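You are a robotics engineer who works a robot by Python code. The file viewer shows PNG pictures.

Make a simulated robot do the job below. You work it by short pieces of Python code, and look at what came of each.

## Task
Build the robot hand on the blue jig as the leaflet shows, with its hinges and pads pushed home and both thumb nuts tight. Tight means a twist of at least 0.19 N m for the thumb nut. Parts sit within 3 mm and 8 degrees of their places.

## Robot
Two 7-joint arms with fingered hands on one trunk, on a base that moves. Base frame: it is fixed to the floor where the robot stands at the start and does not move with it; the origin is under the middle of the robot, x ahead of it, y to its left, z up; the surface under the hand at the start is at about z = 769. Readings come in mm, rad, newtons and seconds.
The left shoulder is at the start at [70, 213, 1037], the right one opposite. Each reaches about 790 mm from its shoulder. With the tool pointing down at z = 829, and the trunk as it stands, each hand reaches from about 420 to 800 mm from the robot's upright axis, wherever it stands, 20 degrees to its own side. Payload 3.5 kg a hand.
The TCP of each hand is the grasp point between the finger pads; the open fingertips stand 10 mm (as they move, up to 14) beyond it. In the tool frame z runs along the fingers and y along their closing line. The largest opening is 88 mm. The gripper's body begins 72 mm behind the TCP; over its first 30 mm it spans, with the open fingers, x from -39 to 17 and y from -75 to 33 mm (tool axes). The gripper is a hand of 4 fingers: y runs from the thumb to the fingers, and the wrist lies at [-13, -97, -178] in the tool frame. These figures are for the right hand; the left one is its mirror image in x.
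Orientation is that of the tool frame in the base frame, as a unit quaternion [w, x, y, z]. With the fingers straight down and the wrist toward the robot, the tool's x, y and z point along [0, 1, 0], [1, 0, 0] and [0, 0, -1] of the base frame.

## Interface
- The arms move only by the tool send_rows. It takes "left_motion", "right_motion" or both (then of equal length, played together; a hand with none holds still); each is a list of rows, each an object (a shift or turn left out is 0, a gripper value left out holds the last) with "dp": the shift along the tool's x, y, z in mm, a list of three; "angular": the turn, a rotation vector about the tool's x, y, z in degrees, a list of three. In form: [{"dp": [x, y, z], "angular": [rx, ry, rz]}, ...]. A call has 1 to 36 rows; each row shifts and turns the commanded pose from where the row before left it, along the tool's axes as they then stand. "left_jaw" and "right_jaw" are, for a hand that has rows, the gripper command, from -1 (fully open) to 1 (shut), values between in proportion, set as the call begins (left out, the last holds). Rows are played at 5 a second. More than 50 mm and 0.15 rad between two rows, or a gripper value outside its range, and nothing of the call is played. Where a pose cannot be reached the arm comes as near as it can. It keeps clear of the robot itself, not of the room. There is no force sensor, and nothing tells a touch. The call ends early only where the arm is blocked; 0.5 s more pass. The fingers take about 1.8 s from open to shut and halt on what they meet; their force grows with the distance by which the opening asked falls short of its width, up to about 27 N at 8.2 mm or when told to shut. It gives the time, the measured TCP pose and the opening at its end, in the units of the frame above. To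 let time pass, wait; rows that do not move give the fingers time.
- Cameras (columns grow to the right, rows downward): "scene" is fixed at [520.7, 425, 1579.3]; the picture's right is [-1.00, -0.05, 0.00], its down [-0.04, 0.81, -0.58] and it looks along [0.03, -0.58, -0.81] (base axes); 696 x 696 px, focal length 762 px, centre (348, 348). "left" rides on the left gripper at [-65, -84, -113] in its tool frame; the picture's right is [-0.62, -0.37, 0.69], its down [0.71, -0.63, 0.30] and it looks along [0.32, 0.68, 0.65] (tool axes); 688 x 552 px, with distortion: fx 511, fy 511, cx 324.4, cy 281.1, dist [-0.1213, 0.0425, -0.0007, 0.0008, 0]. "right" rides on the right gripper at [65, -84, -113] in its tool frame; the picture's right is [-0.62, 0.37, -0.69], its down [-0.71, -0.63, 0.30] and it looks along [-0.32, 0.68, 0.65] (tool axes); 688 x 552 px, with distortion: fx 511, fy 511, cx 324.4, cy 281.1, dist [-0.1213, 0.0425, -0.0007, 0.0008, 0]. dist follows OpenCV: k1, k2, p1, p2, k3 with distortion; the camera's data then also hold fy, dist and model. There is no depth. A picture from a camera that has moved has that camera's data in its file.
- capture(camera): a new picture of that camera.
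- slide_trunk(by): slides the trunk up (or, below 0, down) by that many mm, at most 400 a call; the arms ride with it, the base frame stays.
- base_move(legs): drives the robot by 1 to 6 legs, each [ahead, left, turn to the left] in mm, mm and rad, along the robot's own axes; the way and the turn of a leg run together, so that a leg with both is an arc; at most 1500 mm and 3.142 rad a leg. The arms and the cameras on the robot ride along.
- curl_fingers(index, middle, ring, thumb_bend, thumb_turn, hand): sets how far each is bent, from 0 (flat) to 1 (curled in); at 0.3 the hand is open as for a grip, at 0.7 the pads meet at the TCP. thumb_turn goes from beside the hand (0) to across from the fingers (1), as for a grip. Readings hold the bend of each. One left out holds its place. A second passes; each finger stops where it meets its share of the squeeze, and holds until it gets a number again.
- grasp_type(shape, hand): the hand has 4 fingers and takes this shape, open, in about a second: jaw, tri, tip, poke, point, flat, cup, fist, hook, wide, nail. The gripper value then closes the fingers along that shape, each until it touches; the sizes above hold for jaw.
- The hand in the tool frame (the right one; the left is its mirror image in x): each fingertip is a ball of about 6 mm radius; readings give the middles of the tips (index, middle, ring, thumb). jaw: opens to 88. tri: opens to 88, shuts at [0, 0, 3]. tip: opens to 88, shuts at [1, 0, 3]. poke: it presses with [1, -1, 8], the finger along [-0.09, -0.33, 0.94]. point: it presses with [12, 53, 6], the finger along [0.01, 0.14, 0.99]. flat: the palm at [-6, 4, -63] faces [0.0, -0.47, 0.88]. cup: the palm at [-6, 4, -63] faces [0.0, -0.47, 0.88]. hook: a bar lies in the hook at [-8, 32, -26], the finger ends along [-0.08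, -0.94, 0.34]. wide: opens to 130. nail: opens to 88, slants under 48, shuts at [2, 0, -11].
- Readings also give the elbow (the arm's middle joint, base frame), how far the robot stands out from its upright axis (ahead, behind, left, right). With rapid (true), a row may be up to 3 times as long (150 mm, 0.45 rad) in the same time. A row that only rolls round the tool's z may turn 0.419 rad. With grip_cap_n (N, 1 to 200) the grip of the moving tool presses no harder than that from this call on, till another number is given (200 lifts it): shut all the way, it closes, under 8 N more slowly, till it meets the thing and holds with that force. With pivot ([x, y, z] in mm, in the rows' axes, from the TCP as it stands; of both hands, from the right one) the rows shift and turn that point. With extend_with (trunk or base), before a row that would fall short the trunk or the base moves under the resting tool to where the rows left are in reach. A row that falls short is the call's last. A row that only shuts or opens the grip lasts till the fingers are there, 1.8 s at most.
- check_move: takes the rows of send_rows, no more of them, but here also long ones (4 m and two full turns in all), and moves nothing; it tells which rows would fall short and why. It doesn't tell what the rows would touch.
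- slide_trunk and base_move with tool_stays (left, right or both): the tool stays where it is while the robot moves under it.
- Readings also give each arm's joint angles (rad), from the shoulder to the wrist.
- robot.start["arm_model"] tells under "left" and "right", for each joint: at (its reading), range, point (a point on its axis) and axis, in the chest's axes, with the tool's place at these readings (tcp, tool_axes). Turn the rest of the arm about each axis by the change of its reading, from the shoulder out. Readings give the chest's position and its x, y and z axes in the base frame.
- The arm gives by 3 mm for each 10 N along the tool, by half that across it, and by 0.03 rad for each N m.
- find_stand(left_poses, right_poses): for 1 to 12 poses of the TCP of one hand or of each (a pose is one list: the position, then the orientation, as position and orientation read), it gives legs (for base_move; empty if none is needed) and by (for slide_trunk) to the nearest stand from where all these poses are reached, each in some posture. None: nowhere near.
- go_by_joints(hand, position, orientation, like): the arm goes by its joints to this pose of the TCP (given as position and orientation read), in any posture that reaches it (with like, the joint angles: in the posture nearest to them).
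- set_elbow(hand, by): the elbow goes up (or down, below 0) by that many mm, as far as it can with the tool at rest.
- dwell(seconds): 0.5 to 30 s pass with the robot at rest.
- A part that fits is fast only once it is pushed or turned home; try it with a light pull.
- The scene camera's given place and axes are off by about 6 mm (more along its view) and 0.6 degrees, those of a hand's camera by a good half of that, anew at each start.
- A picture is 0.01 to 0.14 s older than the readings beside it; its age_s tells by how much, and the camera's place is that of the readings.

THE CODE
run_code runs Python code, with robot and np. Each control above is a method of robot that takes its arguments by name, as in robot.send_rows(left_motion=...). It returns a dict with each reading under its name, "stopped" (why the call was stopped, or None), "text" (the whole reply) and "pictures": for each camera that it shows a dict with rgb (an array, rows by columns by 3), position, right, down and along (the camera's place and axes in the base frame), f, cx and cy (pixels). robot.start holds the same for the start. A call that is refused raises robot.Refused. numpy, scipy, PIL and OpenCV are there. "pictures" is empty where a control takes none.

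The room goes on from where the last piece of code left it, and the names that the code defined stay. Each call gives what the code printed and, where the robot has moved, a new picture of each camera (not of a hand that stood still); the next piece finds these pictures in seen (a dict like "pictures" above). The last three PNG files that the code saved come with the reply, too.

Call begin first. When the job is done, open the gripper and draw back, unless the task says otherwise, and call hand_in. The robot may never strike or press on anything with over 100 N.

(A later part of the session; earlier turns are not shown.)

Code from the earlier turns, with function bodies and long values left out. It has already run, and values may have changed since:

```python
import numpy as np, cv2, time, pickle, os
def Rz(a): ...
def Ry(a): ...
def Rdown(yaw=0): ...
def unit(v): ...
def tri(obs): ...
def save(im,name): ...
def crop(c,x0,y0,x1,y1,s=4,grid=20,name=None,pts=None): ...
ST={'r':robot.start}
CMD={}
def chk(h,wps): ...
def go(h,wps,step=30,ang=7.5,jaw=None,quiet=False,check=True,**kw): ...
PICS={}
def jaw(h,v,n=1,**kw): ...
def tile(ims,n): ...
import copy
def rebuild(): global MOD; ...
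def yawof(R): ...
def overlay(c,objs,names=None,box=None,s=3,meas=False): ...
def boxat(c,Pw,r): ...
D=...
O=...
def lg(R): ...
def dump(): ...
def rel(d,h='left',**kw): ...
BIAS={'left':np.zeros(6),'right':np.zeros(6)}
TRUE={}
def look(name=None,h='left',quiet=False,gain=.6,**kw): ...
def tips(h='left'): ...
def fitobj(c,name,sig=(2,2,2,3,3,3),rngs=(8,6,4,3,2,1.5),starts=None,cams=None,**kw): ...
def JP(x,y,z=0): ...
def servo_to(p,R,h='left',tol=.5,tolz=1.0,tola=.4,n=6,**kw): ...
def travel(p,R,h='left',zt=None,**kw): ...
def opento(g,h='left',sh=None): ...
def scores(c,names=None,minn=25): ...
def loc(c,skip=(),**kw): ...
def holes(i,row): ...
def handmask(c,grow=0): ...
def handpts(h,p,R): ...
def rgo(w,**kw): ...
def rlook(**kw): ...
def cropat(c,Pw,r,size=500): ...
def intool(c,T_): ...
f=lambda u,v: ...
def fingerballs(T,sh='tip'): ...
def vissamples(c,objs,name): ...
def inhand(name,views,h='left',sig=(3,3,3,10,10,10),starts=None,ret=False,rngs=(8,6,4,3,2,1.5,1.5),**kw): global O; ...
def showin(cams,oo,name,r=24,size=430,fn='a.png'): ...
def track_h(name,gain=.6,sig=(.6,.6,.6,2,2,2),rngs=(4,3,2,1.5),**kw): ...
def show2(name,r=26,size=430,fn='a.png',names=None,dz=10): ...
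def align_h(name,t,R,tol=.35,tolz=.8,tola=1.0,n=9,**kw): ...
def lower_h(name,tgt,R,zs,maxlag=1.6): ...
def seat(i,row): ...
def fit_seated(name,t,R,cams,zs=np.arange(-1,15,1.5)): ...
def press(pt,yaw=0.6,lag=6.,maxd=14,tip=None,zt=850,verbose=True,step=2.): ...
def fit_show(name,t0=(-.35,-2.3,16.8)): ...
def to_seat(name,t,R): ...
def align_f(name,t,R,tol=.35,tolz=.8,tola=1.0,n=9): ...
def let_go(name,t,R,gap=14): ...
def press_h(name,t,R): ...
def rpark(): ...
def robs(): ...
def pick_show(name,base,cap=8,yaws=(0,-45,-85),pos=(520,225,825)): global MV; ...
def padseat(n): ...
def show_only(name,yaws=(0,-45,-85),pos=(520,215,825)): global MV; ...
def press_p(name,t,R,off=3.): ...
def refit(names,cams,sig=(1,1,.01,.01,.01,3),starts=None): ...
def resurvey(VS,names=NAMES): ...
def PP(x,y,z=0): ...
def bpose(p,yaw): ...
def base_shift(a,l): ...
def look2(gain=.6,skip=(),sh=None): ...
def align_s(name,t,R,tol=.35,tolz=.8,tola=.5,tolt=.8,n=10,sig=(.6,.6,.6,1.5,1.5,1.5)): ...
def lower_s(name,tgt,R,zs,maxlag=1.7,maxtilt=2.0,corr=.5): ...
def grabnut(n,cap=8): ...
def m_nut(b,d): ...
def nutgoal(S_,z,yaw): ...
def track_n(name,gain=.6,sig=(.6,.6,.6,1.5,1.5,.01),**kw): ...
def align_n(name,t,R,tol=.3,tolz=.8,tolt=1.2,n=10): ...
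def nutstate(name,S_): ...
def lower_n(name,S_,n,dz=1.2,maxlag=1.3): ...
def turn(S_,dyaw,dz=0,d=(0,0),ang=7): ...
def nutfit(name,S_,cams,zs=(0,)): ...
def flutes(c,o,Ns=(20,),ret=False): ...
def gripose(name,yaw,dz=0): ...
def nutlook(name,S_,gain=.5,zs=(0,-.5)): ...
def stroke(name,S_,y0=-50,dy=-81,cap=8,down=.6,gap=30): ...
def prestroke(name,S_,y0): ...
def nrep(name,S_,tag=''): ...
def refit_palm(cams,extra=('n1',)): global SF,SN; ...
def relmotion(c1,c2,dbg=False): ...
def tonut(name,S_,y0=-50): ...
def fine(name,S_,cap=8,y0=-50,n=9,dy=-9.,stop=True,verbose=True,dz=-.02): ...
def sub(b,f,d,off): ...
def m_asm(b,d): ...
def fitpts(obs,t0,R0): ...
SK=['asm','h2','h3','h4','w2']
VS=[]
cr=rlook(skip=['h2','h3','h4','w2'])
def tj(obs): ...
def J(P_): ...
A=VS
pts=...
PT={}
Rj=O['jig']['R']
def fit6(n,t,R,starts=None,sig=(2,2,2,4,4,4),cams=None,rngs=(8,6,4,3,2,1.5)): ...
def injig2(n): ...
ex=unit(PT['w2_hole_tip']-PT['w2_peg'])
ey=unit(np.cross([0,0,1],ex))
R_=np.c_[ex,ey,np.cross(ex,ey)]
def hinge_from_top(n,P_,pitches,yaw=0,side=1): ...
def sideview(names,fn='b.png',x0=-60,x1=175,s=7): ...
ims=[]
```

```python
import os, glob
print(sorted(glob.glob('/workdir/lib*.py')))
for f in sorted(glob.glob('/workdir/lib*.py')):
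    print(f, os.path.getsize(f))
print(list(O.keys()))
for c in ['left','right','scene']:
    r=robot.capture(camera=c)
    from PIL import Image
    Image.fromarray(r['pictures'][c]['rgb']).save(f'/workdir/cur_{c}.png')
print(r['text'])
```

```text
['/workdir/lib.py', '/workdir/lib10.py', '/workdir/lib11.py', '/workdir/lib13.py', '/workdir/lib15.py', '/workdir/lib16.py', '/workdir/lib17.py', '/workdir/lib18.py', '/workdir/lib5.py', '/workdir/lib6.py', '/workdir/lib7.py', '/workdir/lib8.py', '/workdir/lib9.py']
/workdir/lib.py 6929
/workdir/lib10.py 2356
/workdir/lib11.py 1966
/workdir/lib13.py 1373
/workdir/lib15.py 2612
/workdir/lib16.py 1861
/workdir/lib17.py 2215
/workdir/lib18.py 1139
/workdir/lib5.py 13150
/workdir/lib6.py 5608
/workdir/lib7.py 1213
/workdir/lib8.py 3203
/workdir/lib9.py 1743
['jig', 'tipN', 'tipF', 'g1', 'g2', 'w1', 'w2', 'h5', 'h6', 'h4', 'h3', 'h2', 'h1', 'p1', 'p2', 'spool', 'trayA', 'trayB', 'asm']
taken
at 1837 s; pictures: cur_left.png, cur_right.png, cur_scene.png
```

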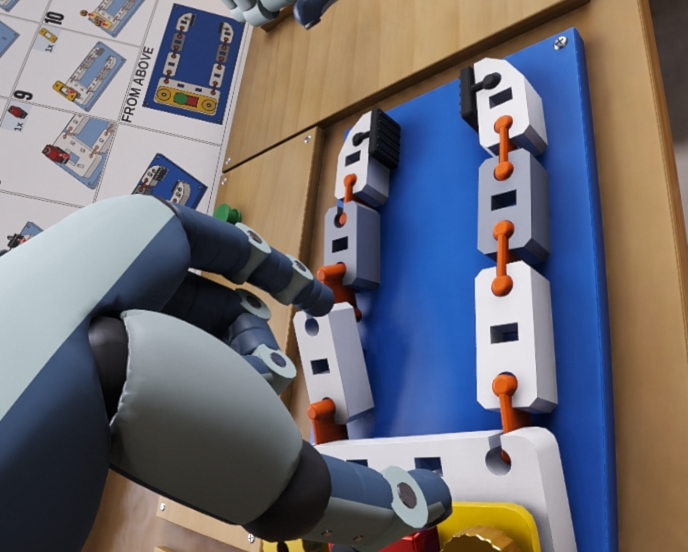

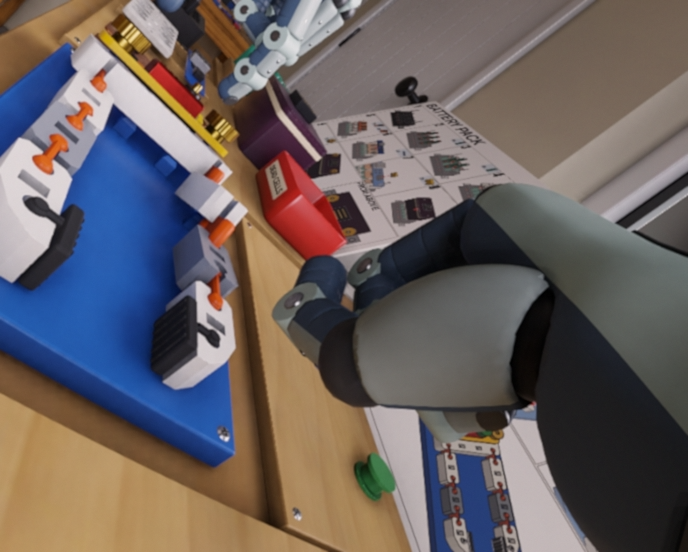

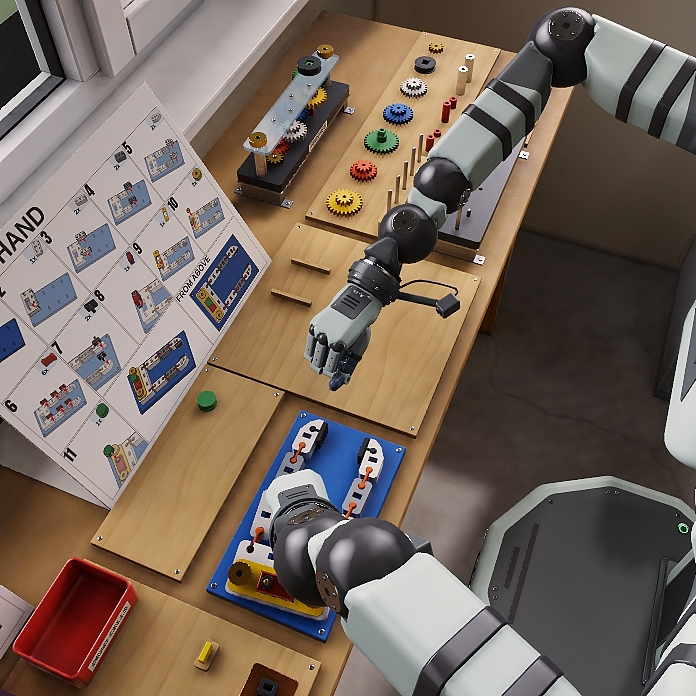

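```python
s=open('/workdir/lib5.py').read()
import types,inspect
cl,cr=look2(gain=.6,skip=SK)
print(TRUE['left'][0],CMD['left'][0],BIAS['left'],cl['out']['st'].get(0),cr['out']['st'].get(0))
for n in ['asm','w2','h4','h3','g1','h1','tipF','h2','w1','h6','g2','h5','tipN','p1','p2']:
    print(n,injig2(n))
print(scores(cl),scores(cr))
a=overlay(cl,O,None,(260,30,620,552),1.8); b=overlay(cr,O,None,(0,0,300,420),2.2)
save(tile([a,b],2),'a.png')
sideview(['jig','asm','w2','h4','h3','g1','h1','tipF'])
runs=sorted(glob.glob('/workdir/runs/start0/*'));print(len(runs),runs[-8:])
```

```text
[499.67 307.48 845.79] [511.02 302.76 841.37] [-11.3    4.31   4.44   0.51  -0.14   0.19] (1914, 0.13) (1701, 0.23)
asm (array([-4.23, -3.73, 10.59]), array([  0.62, -12.92,   5.95]))
w2 (array([37.45, 40.7 ,  9.97]), array([  0.58, -22.2 ,   3.66]))
h4 (array([ 6.12, 39.12,  7.04]), array([  1.83, -18.52,   2.28]))
h3 (array([71.48, 42.23,  7.6 ]), array([  0.73, -24.39,   0.93]))
g1 (array([94.47, 42.11,  3.  ]), array([-0.12, -7.32, -0.01]))
h1 (array([118.57,  43.44,   0.09]), array([ 5.01, -1.74, -1.87]))
tipF (array([142.93,  42.32,   0.22]), array([0.01, 0.01, 1.38]))
h2 (array([ 12.81, -43.44,   0.79]), array([ 1.88, -4.97,  6.25]))
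w1 (array([ 41.13, -42.13,   0.18]), array([-0.1 ,  0.08,  2.62]))
h6 (array([ 69.95, -42.02,  -0.4 ]), array([0.  , 0.  , 0.08]))
g2 (array([ 93.92, -42.16,   0.14]), array([-0.07,  0.09, -0.74]))
h5 (array([118.09, -42.52,  -0.4 ]), array([ 0.  ,  0.  , -0.71]))
tipN (array([143.13, -41.74,   0.15]), array([-0.  ,  0.  ,  3.62]))
p1 (array([153.92, -37.07,  -0.14]), array([ 0.  ,  0.  , 91.82]))
p2 (array([153.81,  39.51,  -0.14]), array([ -0.  ,   0.  , -89.09]))
{'jig': 0.65, 'tipN': 0.94, 'tipF': 0.96, 'g1': 0.92, 'g2': 0.93, 'w1': 0.92, 'w2': 0.93, 'h5': 0.4, 'h6': 0.37, 'h4': 0.48, 'h3': 0.52, 'h2': 0.46, 'h1': 0.57, 'p1': 0.51, 'p2': 0.74, 'spool': 0.71, 'trayA': 0.73, 'trayB': 0.89, 'asm': 0.71} {'jig': 0.48, 'tipN': 0.86, 'tipF': 0.87, 'g1': 0.85, 'g2': 0.81, 'w1': 0.8, 'w2': 0.67, 'h5': 0.42, 'h6': 0.36, 'h4': 0.33, 'h3': 0.45, 'h2': 0.19, 'h1': 0.36, 'p1': 0.47, 'p2': 0.68, 'spool': 0.71, 'trayA': 0.78, 'trayB': 0.95, 'asm': 0.56}
6 ['/workdir/runs/start0/a.png', '/workdir/runs/start0/b.png', '/workdir/runs/start0/c.png', '/workdir/runs/start0/now.json', '/workdir/runs/start0/pics', '/workdir/runs/start0/printed.txt']
at 1837 s; pictures: a.png
```

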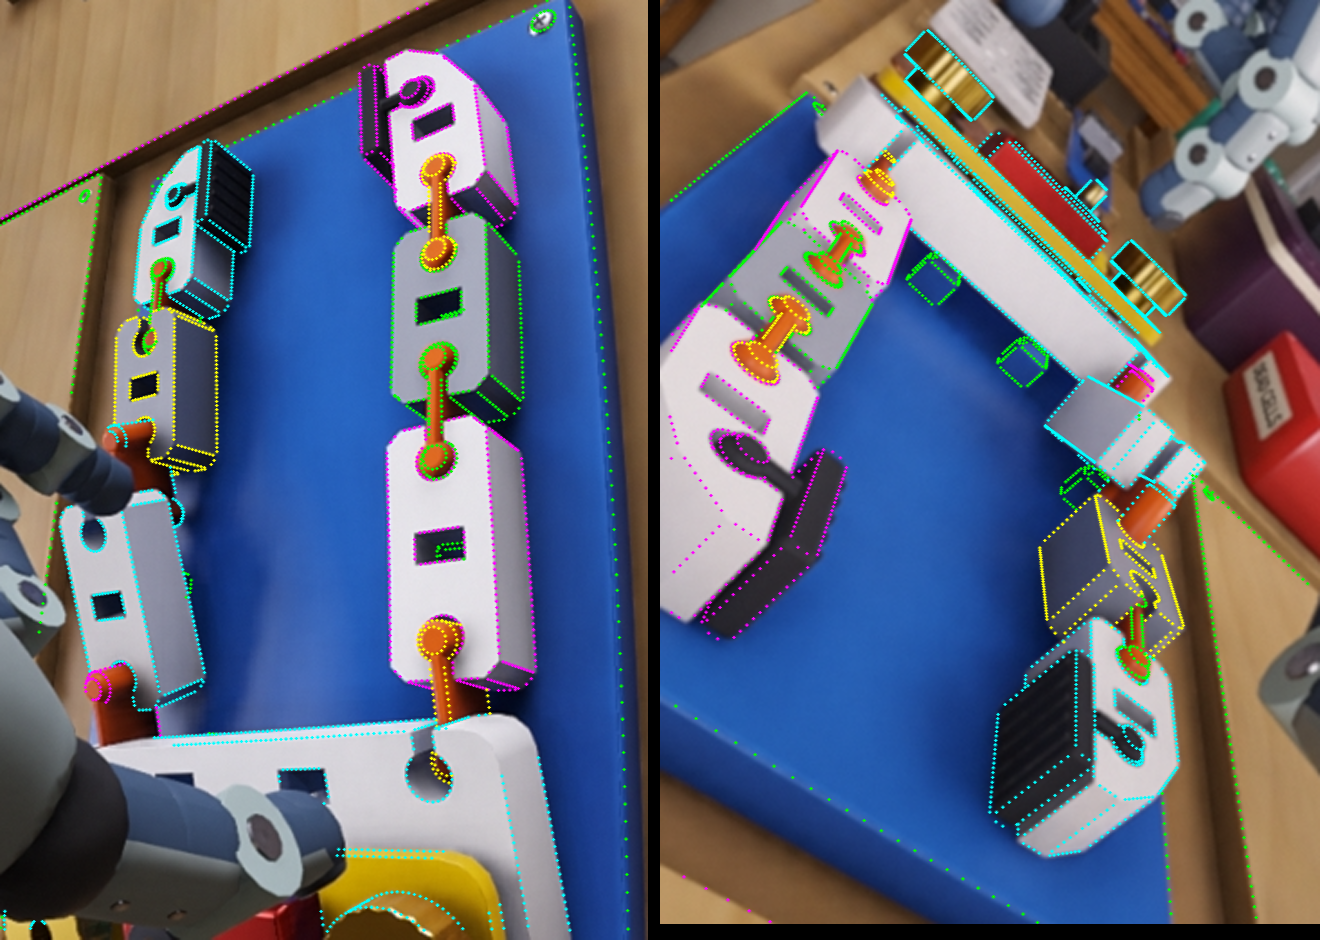

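```python
def section(y,names,x0=-60,x1=175,z0=-4,z1=62,s=6,OO=None,ys=None):
    OO=OO or O; X,Z=np.meshgrid(np.arange(x0,x1,1/s),np.arange(z1,z0,-1/s)); im=np.full(X.shape+(3,),255,np.uint8); cnt=np.zeros(X.shape,int)
    col={'jig':(60,90,220),'asm':(200,200,150),'palm':(200,200,150),'white':(210,210,210),'grey':(130,130,140),'hinge':(240,110,30),'pad':(20,20,20)}
    Pw=np.stack([X,np.full(X.shape,y),Z],-1).reshape(-1,3)@O['jig']['R'].T+O['jig']['t']
    for n in names:
        o=OO[n]; b=MOD[o['kind']]; Q=(Pw-o['t'])@o['R']; ins=np.zeros(len(Q),bool)
        for lo,m,za,zb in b.M:
            ix=((Q[:,0]-lo[0])*10+.5).astype(int); iy=((Q[:,1]-lo[1])*10+.5).astype(int)
            k=(Q[:,2]>za)&(Q[:,2]<zb)&(ix>0)&(iy>0)&(ix<m.shape[1])&(iy<m.shape[0]); i=np.where(k)[0]; ins[i[m[iy[k],ix[k]]]]=True
        ins=ins.reshape(X.shape); im[ins]=col.get(o['kind'],(180,220,180)); cnt+=ins
    im[cnt>1]=(255,0,255)
    for x in range(x0//10*10+10,x1,10): cv2.putText(im,str(x),(int((x-x0)*s)-10,12),0,.35,(0,0,0),1); cv2.line(im,(int((x-x0)*s),14),(int((x-x0)*s),20),(0,0,0))
    return im
far=['jig','asm','w2','h4','h3','g1','h1','tipF']; near=['jig','asm','w1','h2','h6','g2','h5','tipN']
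save(np.vstack([section(41.5,far),section(39,far),section(14,far,z1=30),section(-18,far,z1=30),section(-43,near)]),'b.png')
```

```text
at 1837 s; pictures: b.png
```

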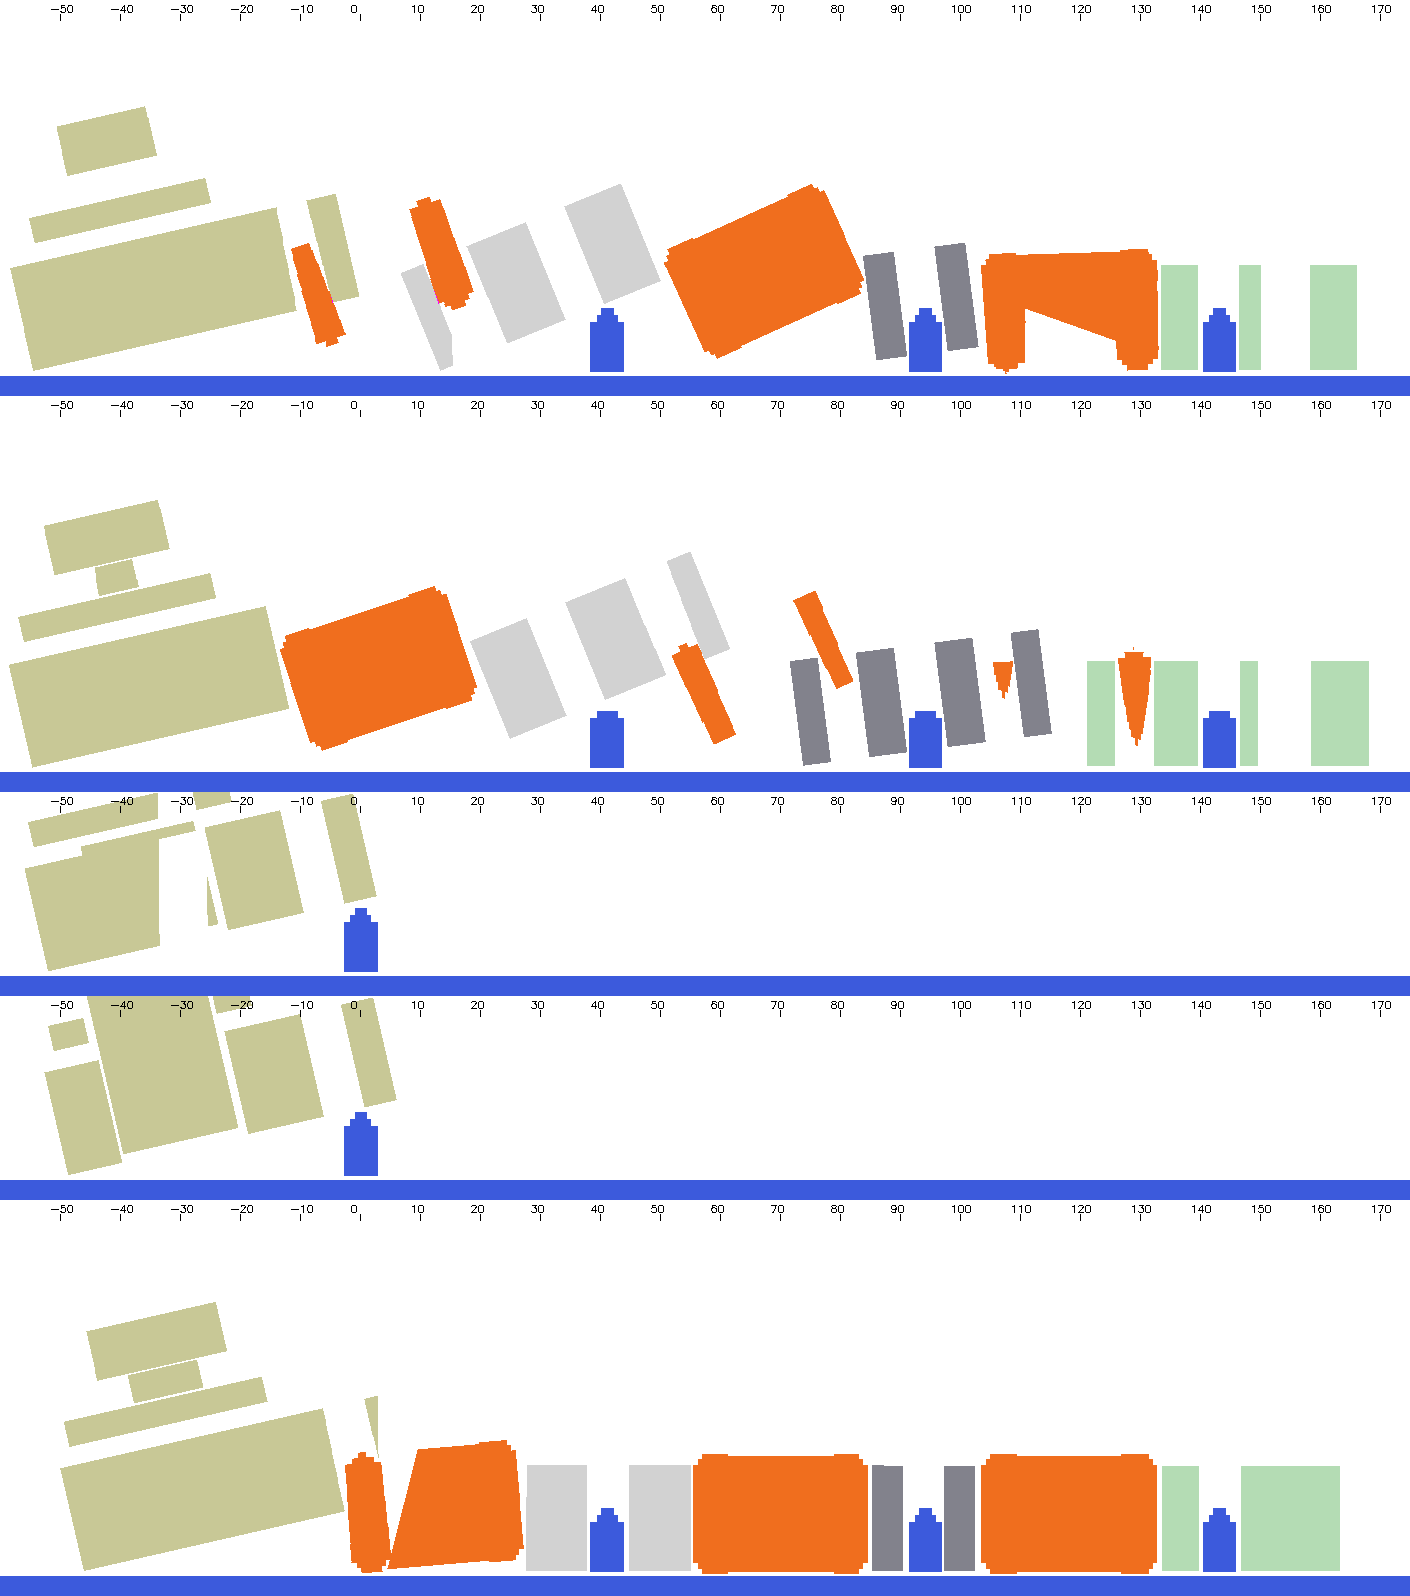

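```python
MOV=['asm','h2','h3','h4','w2','g1','h1']
opento(36,'left','tip'); T=tips(); print(T,ST['r']['left_finger_gap'])
o=O['w2']; Gl=np.array([8,0,10.]); Gw=o['t']+o['R']@Gl; yw=yawof(o['R'])+90; print(Gw,J(Gw),yw)
mid=(T[0]+T[3])/2; Rg=Rdown(yw); pg=Gw-Rg@mid
travel(pg+[0,0,48],Rg,zt=860,yaw=yw); c=look(gain=1); 
cl,cr=look2(gain=1,skip=MOV); print(TRUE['left'][0],cl['out']['st'].get(0),cl['out']['sd']['c',0],cr['out']['st'].get(0),cr['out']['sd']['c',0])
print(scores(cl),scores(cr))
save(tile([overlay(cl,O,None,None,1.3),overlay(cr,O,None,None,1.3)],2),'a.png')
```

```text
[[ -0.4  22.7   2.8]
 [  6.8  -3.5 -38.6]
 [ 22.1  -6.3 -46.1]
 [ -0.4 -25.1   3.3]] 35.4
[564.7  283.03 794.23] [41.07 40.97 22.25] 4.333013157554717
  true [566.67 281.88 846.96] true-cmd [-10.5    2.67   6.12   0.37  -0.31   0.41] n (1203, 0.18) sd 0.12
[566.66 281.89 847.17] (520, 0.17) [0.11 0.17 0.17 0.04 0.04 0.02] (1487, 0.26) [0.08 0.07 0.11 0.03 0.02 0.02]
{'jig': 0.75, 'tipF': 0.77, 'g1': 0.92, 'w2': 0.85, 'h3': 0.45, 'h1': 0.33, 'spool': 0.77, 'trayA': 0.87} {'jig': 0.5, 'tipN': 0.84, 'tipF': 0.87, 'g1': 0.85, 'g2': 0.81, 'w1': 0.82, 'w2': 0.66, 'h5': 0.41, 'h6': 0.35, 'h4': 0.34, 'h3': 0.45, 'h2': 0.3, 'h1': 0.36, 'p1': 0.49, 'p2': 0.64, 'spool': 0.69, 'trayA': 0.79, 'trayB': 0.95, 'asm': 0.56}
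at 1841 s; pictures: scene, left, a.png
```

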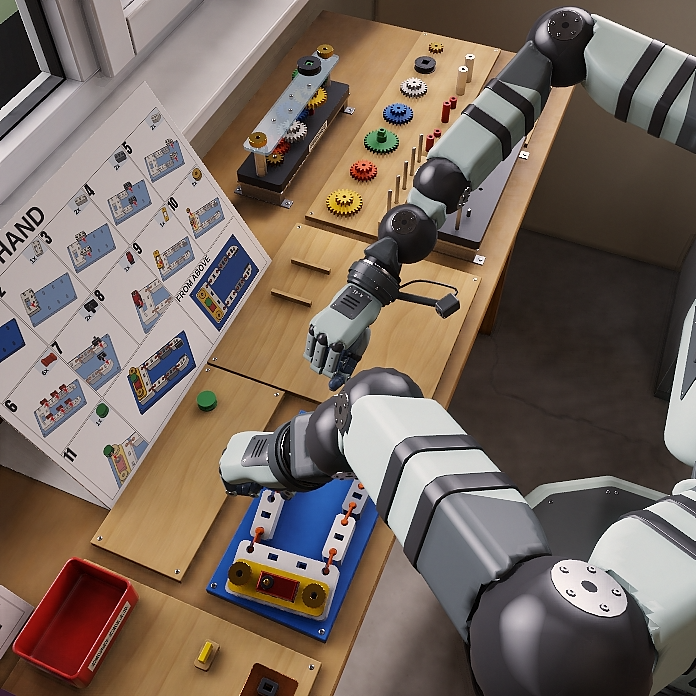

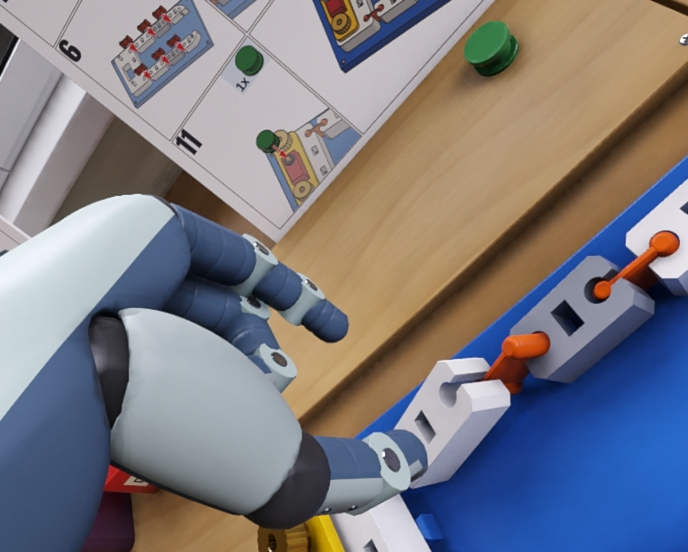

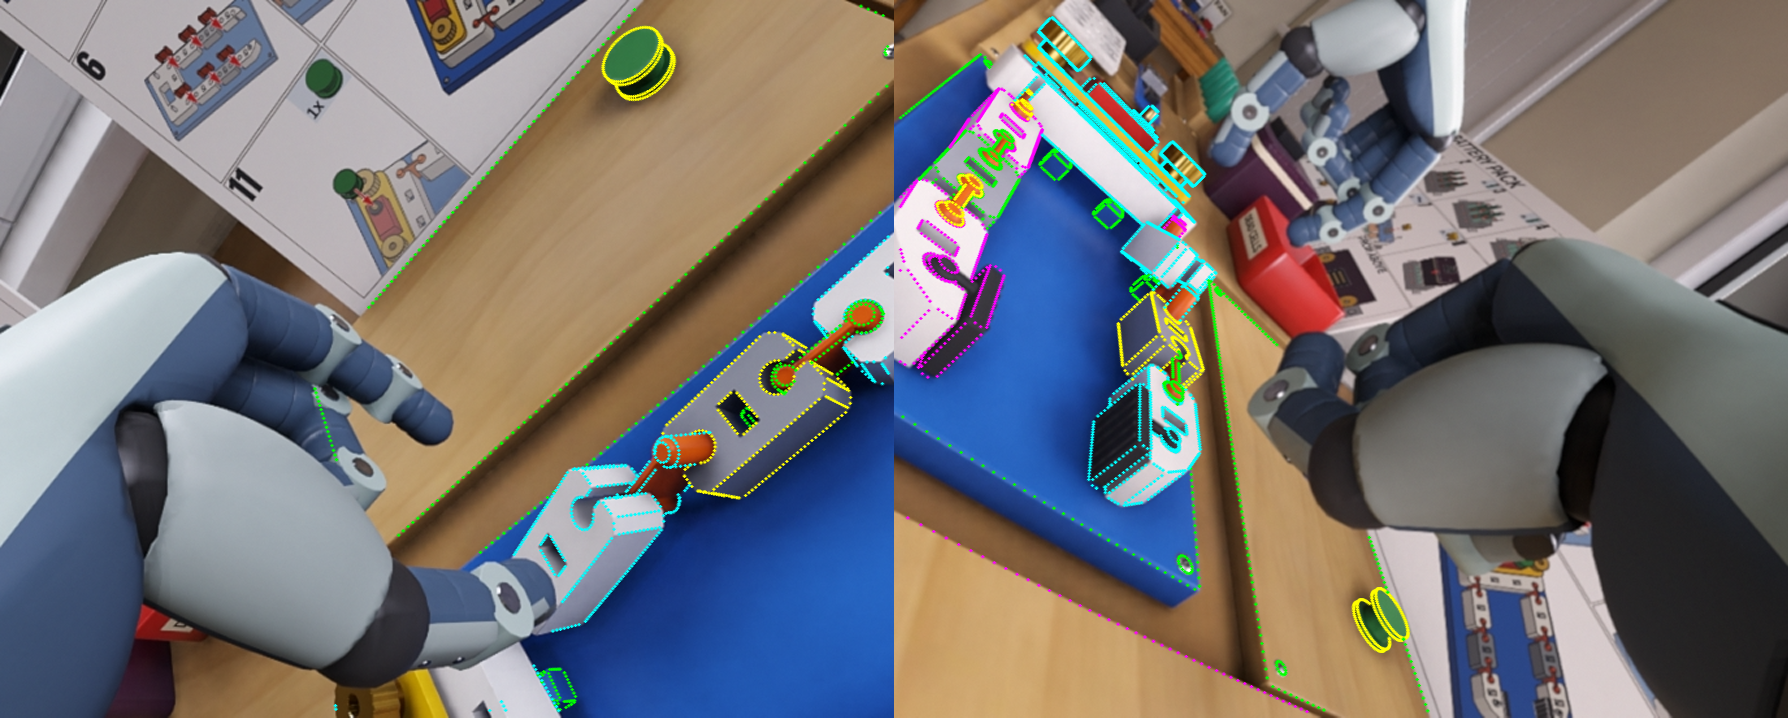

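```python
servo_to(pg+[0,0,22],Rg,tol=.8,step=12); servo_to(pg+[0,0,8],Rg,tol=.8,step=6); servo_to(pg,Rg,tol=.6,tolz=.8,step=4)
def state(names=None,gain=0,pr=True,sig=(1.5,1.5,1.5,3,3,3),rngs=(7,5,3,2,1.5)):
    cl,cr=look2(gain=gain,skip=MOV); res={}
    for n in names or ['w2','g1','asm','h3','h4']:
        out=fitobj(None,n,sig,rngs=rngs,cams=[cl,cr]); t,a=injig2(n); res[n]=(t,a)
        if pr: print('    %-4s'%n,t.round(1),a.round(1),out['score'])
    return res
def viewst(Pj,r=45,fn='a.png',size=470):
    ims=[]
    for cc in PICS['l2']:
        b=boxat(cc,JP(*Pj),r); s=size/(b[2]-b[0]); ims+=[crop(cc,*b,s,grid=0),overlay(cc,O,None,b,s)]
    save(tile(ims,4),fn)
OACC=copy.deepcopy(O)
state(); print(TRUE['left'][0]-pg, PICS['l2'][0]['out']['sd']['c',0], tips()); viewst((50,42,18))
```

```text
at [565.21 283.82 819.16] err [-0.66  0.29 -0.12] [-0.12 -0.15  0.16] tries 2 n (1099, 0.24)
  at [565.91 284.01 805.36] err [0.05 0.48 0.08] [-0.12 -0.13  0.19] tries 2 n (1031, 0.28)
  at [566.81 283.42 796.8 ] err [ 0.95 -0.1  -0.48] [-0.1  -0.13  0.2 ] tries 6 n (986, 0.31)
    w2   [37.5 40.7 10. ] [  1.2 -22.3   3.9] (221, 349)
    g1   [94.4 42.1  3. ] [-0.2 -7.3  0. ] (354, 489)
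    asm  [-3.3 -3.8 11.2] [  0.7 -13.5   6.2] (386, 926)
    h3   [71.3 42.3  7.5] [  0.7 -24.5   1.1] (50, 136)
    h4   [ 6.1 39.1  7. ] [  1.9 -17.9   2.3] (9, 40)
[ 0.98 -0.08 -0.57] [0.09 0.14 0.14 0.05 0.04 0.04] [[  0.4  23.9   3.1]
 [  6.8  -3.5 -38.6]
 [ 22.1  -6.3 -46.1]
 [ -0.4 -25.1   3.3]]
at 1848 s; pictures: scene, left, a.png
```

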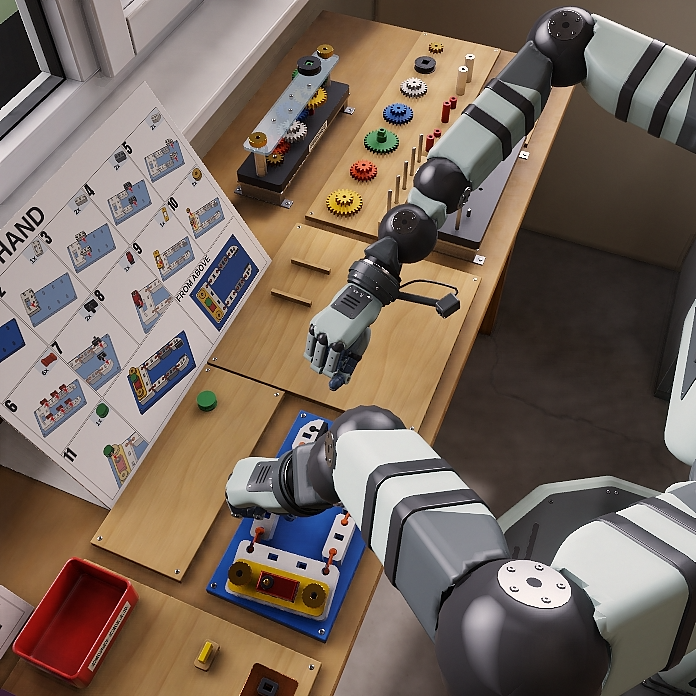

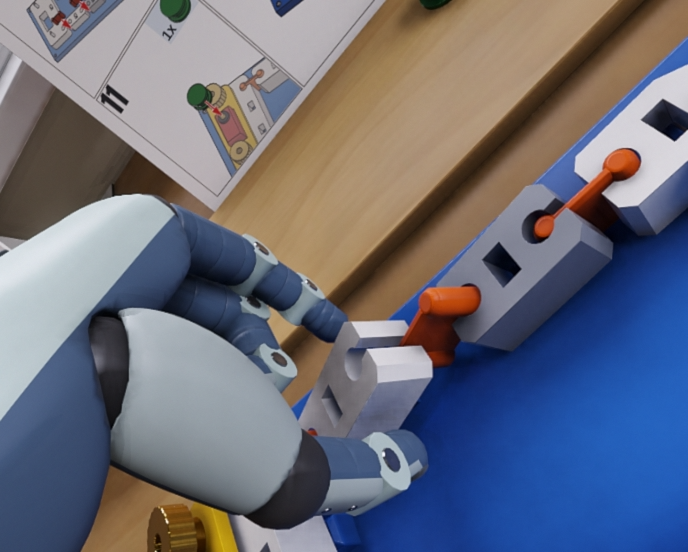

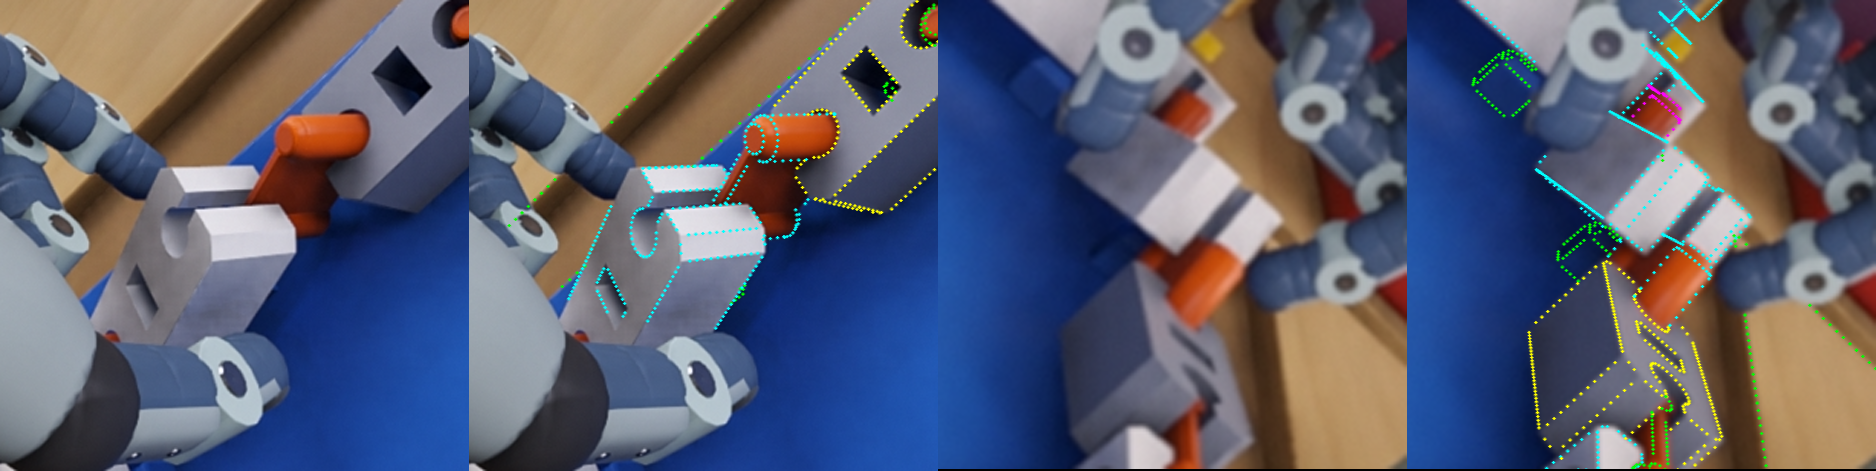

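```python
O['asm']=copy.deepcopy(OACC['asm'])
r=jaw('left',1,grip_cap_n=10); print(r['left_finger_gap'],tips().tolist())
state(); print(TRUE['left'][0]-pg, TRUE['left'][0]-CMD['left'][0]-BIAS['left'][:3]); viewst((50,42,18))
p,R=TRUE['left']; o=O['w2']
for k in (0,3): print(o['R'].T@(p+R@tips()[k]-o['t']))
```

```text
18.8 [[-0.6, 15.8, 3.3], [6.2, -2.6, -44.1], [21.6, -6.9, -50.1], [0.0, -14.9, 2.5]]
    w2   [37.8 42.2 10.4] [  0.2 -23.4   3.2] (197, 300)
    g1   [94.4 42.3  3.1] [-1.1 -7.   0.1] (353, 483)
    asm  [-3.  -3.6 11.4] [  0.7 -13.9   5.9] (416, 943)
    h3   [71.2 43.2  8.1] [  0.8 -23.4  -0.7] (53, 140)
    h4   [ 6.  39.   7.1] [  2.1 -18.    2.3] (5, 15)
[ 0.64  0.41 -0.47] [ 0.16  0.46 -0.23]
[ 7.   16.13  9.26]
[  7.06 -14.58   9.78]
at 1850 s; pictures: scene, left, a.png
```

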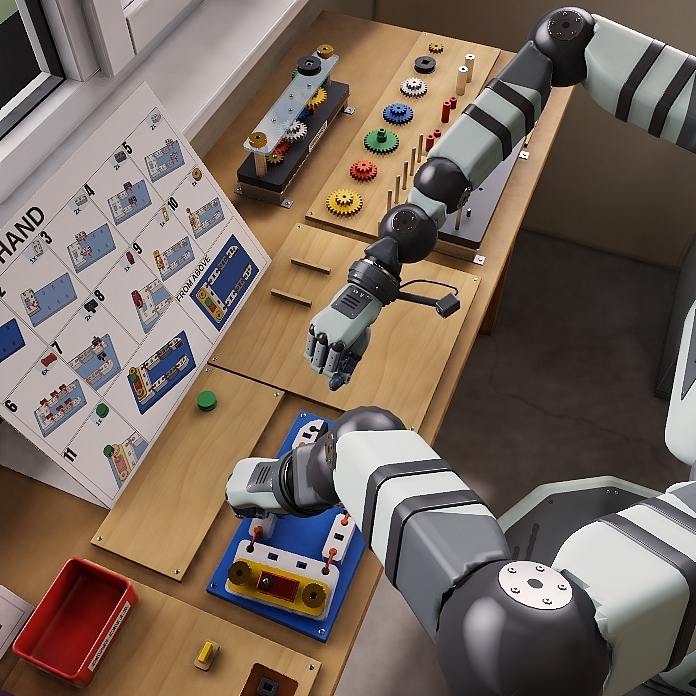

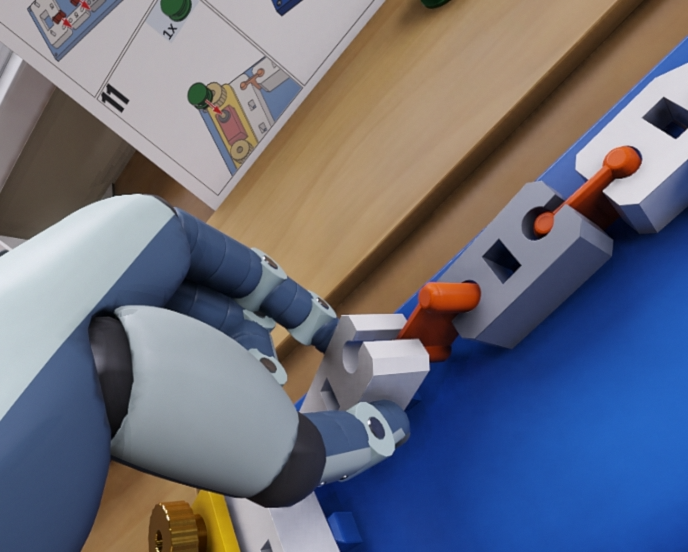

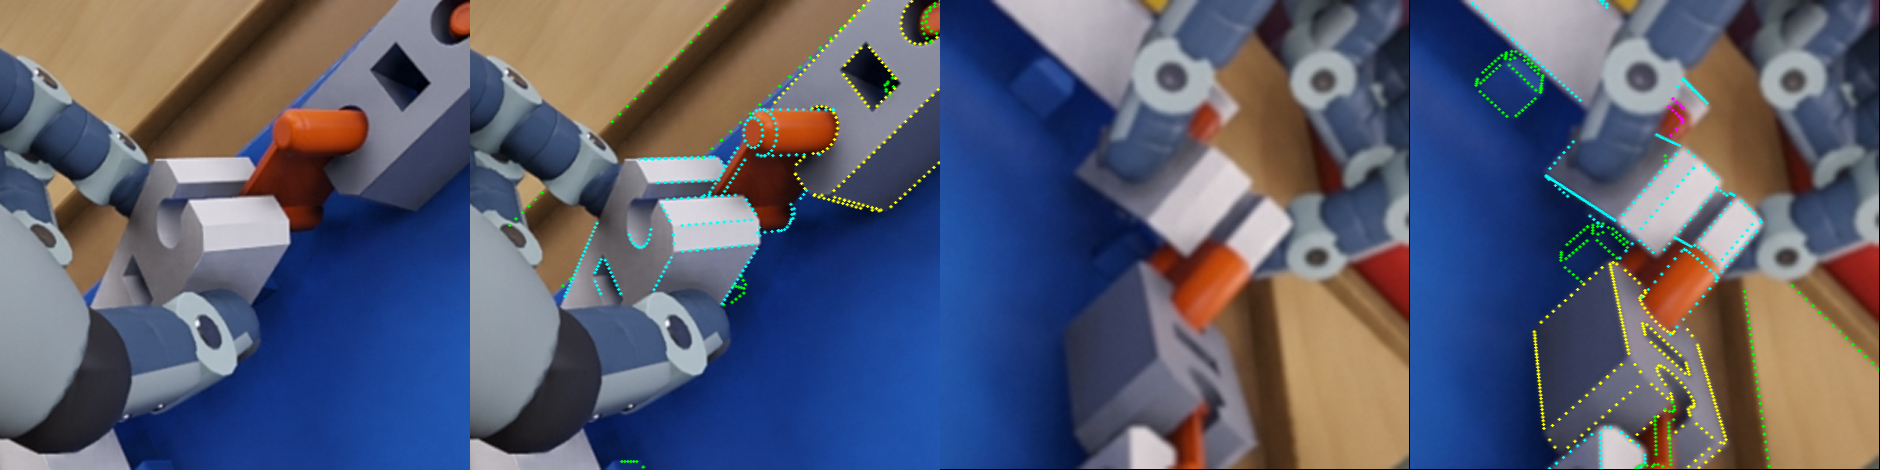

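```python
Rj=O['jig']['R']
W0=(O['w2']['t'].copy(),O['w2']['R'].copy()); C0=(CMD['left'][0].copy(),CMD['left'][1].copy()); B0=BIAS['left'].copy(); T0=(TRUE['left'][0].copy(),TRUE['left'][1].copy())
def wstep(x,y,z,pitch,yaw,names=None,extra=(0,0,0)):
    t=JP(x,y,z); R=Rj@Rz(yaw)@Ry(pitch); dR=R@W0[1].T
    pT=t+dR@(T0[0]-W0[0])+Rj@np.array(extra,float)
    go('left',(pT-(T0[0]-C0[0]),dR@C0[1]),quiet=True,check=False,step=1.5,ang=2)
    BIAS['left']=B0.copy(); print('goal',x,y,z,pitch,yaw)
    state(names); p,R_=TRUE['left']; o=O['w2']; T=tips()
    print('    arm lag (jig)',(Rj.T@(p-pT)).round(1),'rot',(Rj.T@lg(R_@(dR@T0[1]).T)).round(1),'tips on link',(o['R'].T@(p+R_@T[0]-o['t'])).round(1),(o['R'].T@(p+R_@T[3]-o['t'])).round(1),ST['r']['left_finger_gap'])
print(chk('left',[(C0[0]+[0,-12,-12],Rj@Ry(23)@Rj.T@C0[1])]))
wstep(39.3,42.1,10.5,-21.5,2.5); wstep(40.7,42.05,10.0,-20,1.5); viewst((50,42,18))
```

```text
every row is in reach
left fingertips at the last pose, as now bent (base frame): [[640.0, 58.0, 782.0], [618.0, 52.0, 830.0], [618.0, 63.0, 840.0], [611.0, 66.0, 783.0]]
goal 39.3 42.1 10.5 -21.5 2.5
    w2   [38.1 42.3  9.8] [  0.6 -22.    2.7] (197, 291)
    g1   [94.3 42.3  2.7] [-0.9 -6.4  0.1] (355, 486)
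    asm  [-2.9 -3.3 11.6] [  0.8 -14.6   5.6] (386, 895)
    h3   [70.8 43.2  8.2] [  1.1 -21.8  -0.4] (52, 142)
    h4   [ 6.1 39.2  7.1] [  1.9 -17.8   2.4] (6, 16)
    arm lag (jig) [-1.  -0.  -0.4] rot [-0.2  0.1  0.2] tips on link [ 7.4 15.4  9.8] [  7.4 -14.8   9.9] 18.4
goal 40.7 42.05 10.0 -20 1.5
    w2   [40.2 41.8  9.3] [  0.9 -20.6   1.6] (199, 280)
    g1   [94.1 42.1  0.7] [-0.1 -1.4  0.7] (329, 469)
    asm  [-1.7 -3.5 11.7] [  0.6 -15.1   4.3] (311, 764)
    h3   [71.2 42.9  8.8] [  1.3 -21.7   0.2] (40, 150)
    h4   [ 6.2 39.5  7. ] [  1.8 -17.4   2.6] (10, 24)
    arm lag (jig) [-0.4 -0.6 -0.7] rot [-0.2  0.1 -0. ] tips on link [ 7.3 15.4  9.4] [  7.2 -14.8   9.8] 18.4
at 1855 s; pictures: scene, left, a.png
```

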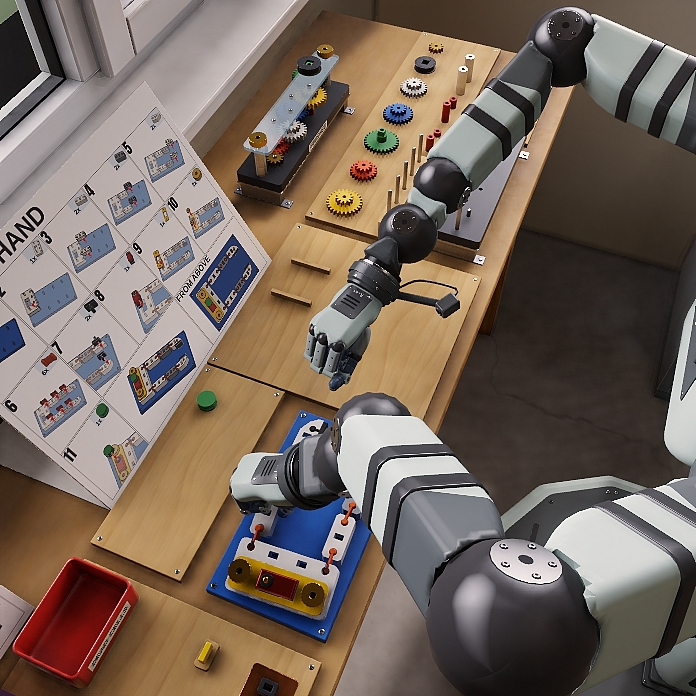

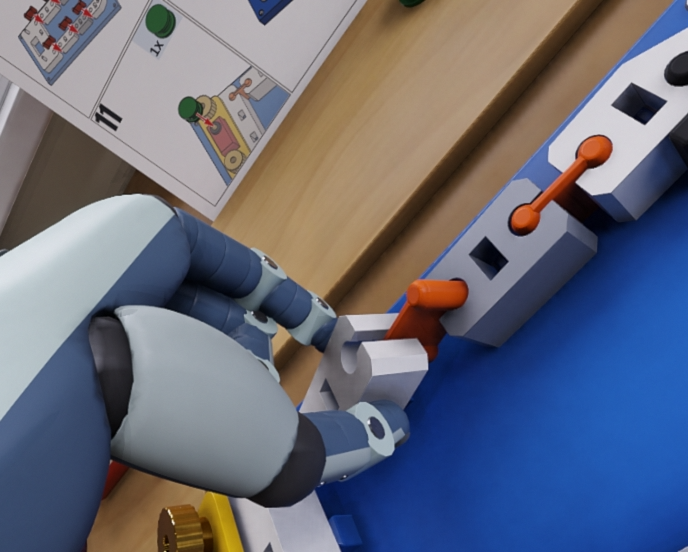

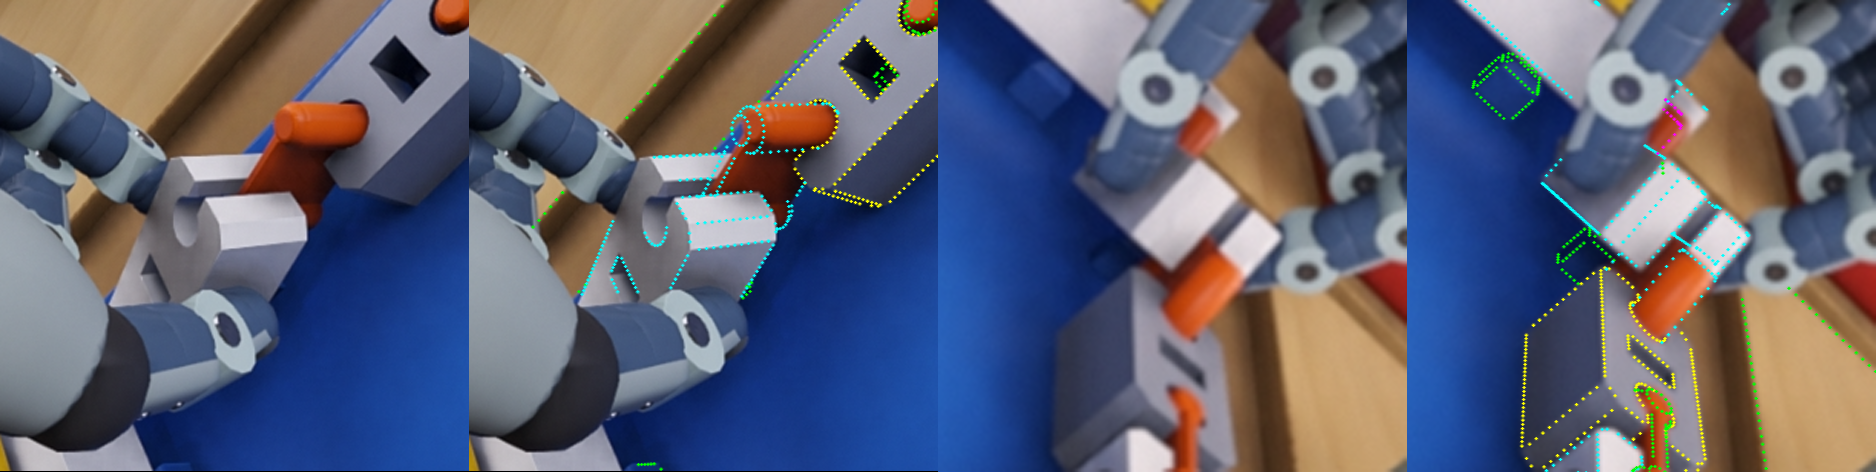

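```python
wstep(41.2,42.1,8.8,-17.5,1.0); wstep(41.3,42.1,7.5,-15,0.5); viewst((50,42,18))
```

```text
goal 41.2 42.1 8.8 -17.5 1.0
    w2   [40.9 42.   8.9] [  0.5 -19.7   1.7] (198, 273)
    g1   [93.8 42.1  0.2] [-0.1  0.3  0.8] (307, 454)
    asm  [-1.4 -3.2 11.7] [  0.5 -15.1   3.7] (303, 757)
    h3   [71.4 43.   9. ] [  1.1 -21.   -0.7] (38, 153)
    h4   [ 6.1 40.   8.1] [  1.6 -18.2   3. ] (9, 23)
    arm lag (jig) [-0.7 -0.2  0.1] rot [-0.2  0.   0. ] tips on link [ 7.3 15.6  9.5] [  6.9 -14.7   9.9] 18.4
goal 41.3 42.1 7.5 -15 0.5
    w2   [41.4 41.9  7.4] [  1.  -16.6   1.2] (221, 340)
    g1   [93.9 42.1  0.2] [-0.2  0.1  0.6] (319, 455)
    asm  [-0.8 -3.1 11.8] [  0.4 -15.1   3.2] (303, 750)
    h3   [71.3 42.7  9.1] [ -1.1 -20.9  -1.2] (34, 132)
    h4   [ 6.2 40.3  8. ] [  1.9 -18.1   3.3] (10, 27)
    arm lag (jig) [-0.2 -0.5 -0.2] rot [-0.1 -0.1  0.2] tips on link [ 7.1 15.5  9.2] [  6.9 -14.7   9.8] 18.4
at 1857 s; pictures: scene, left, a.png
```

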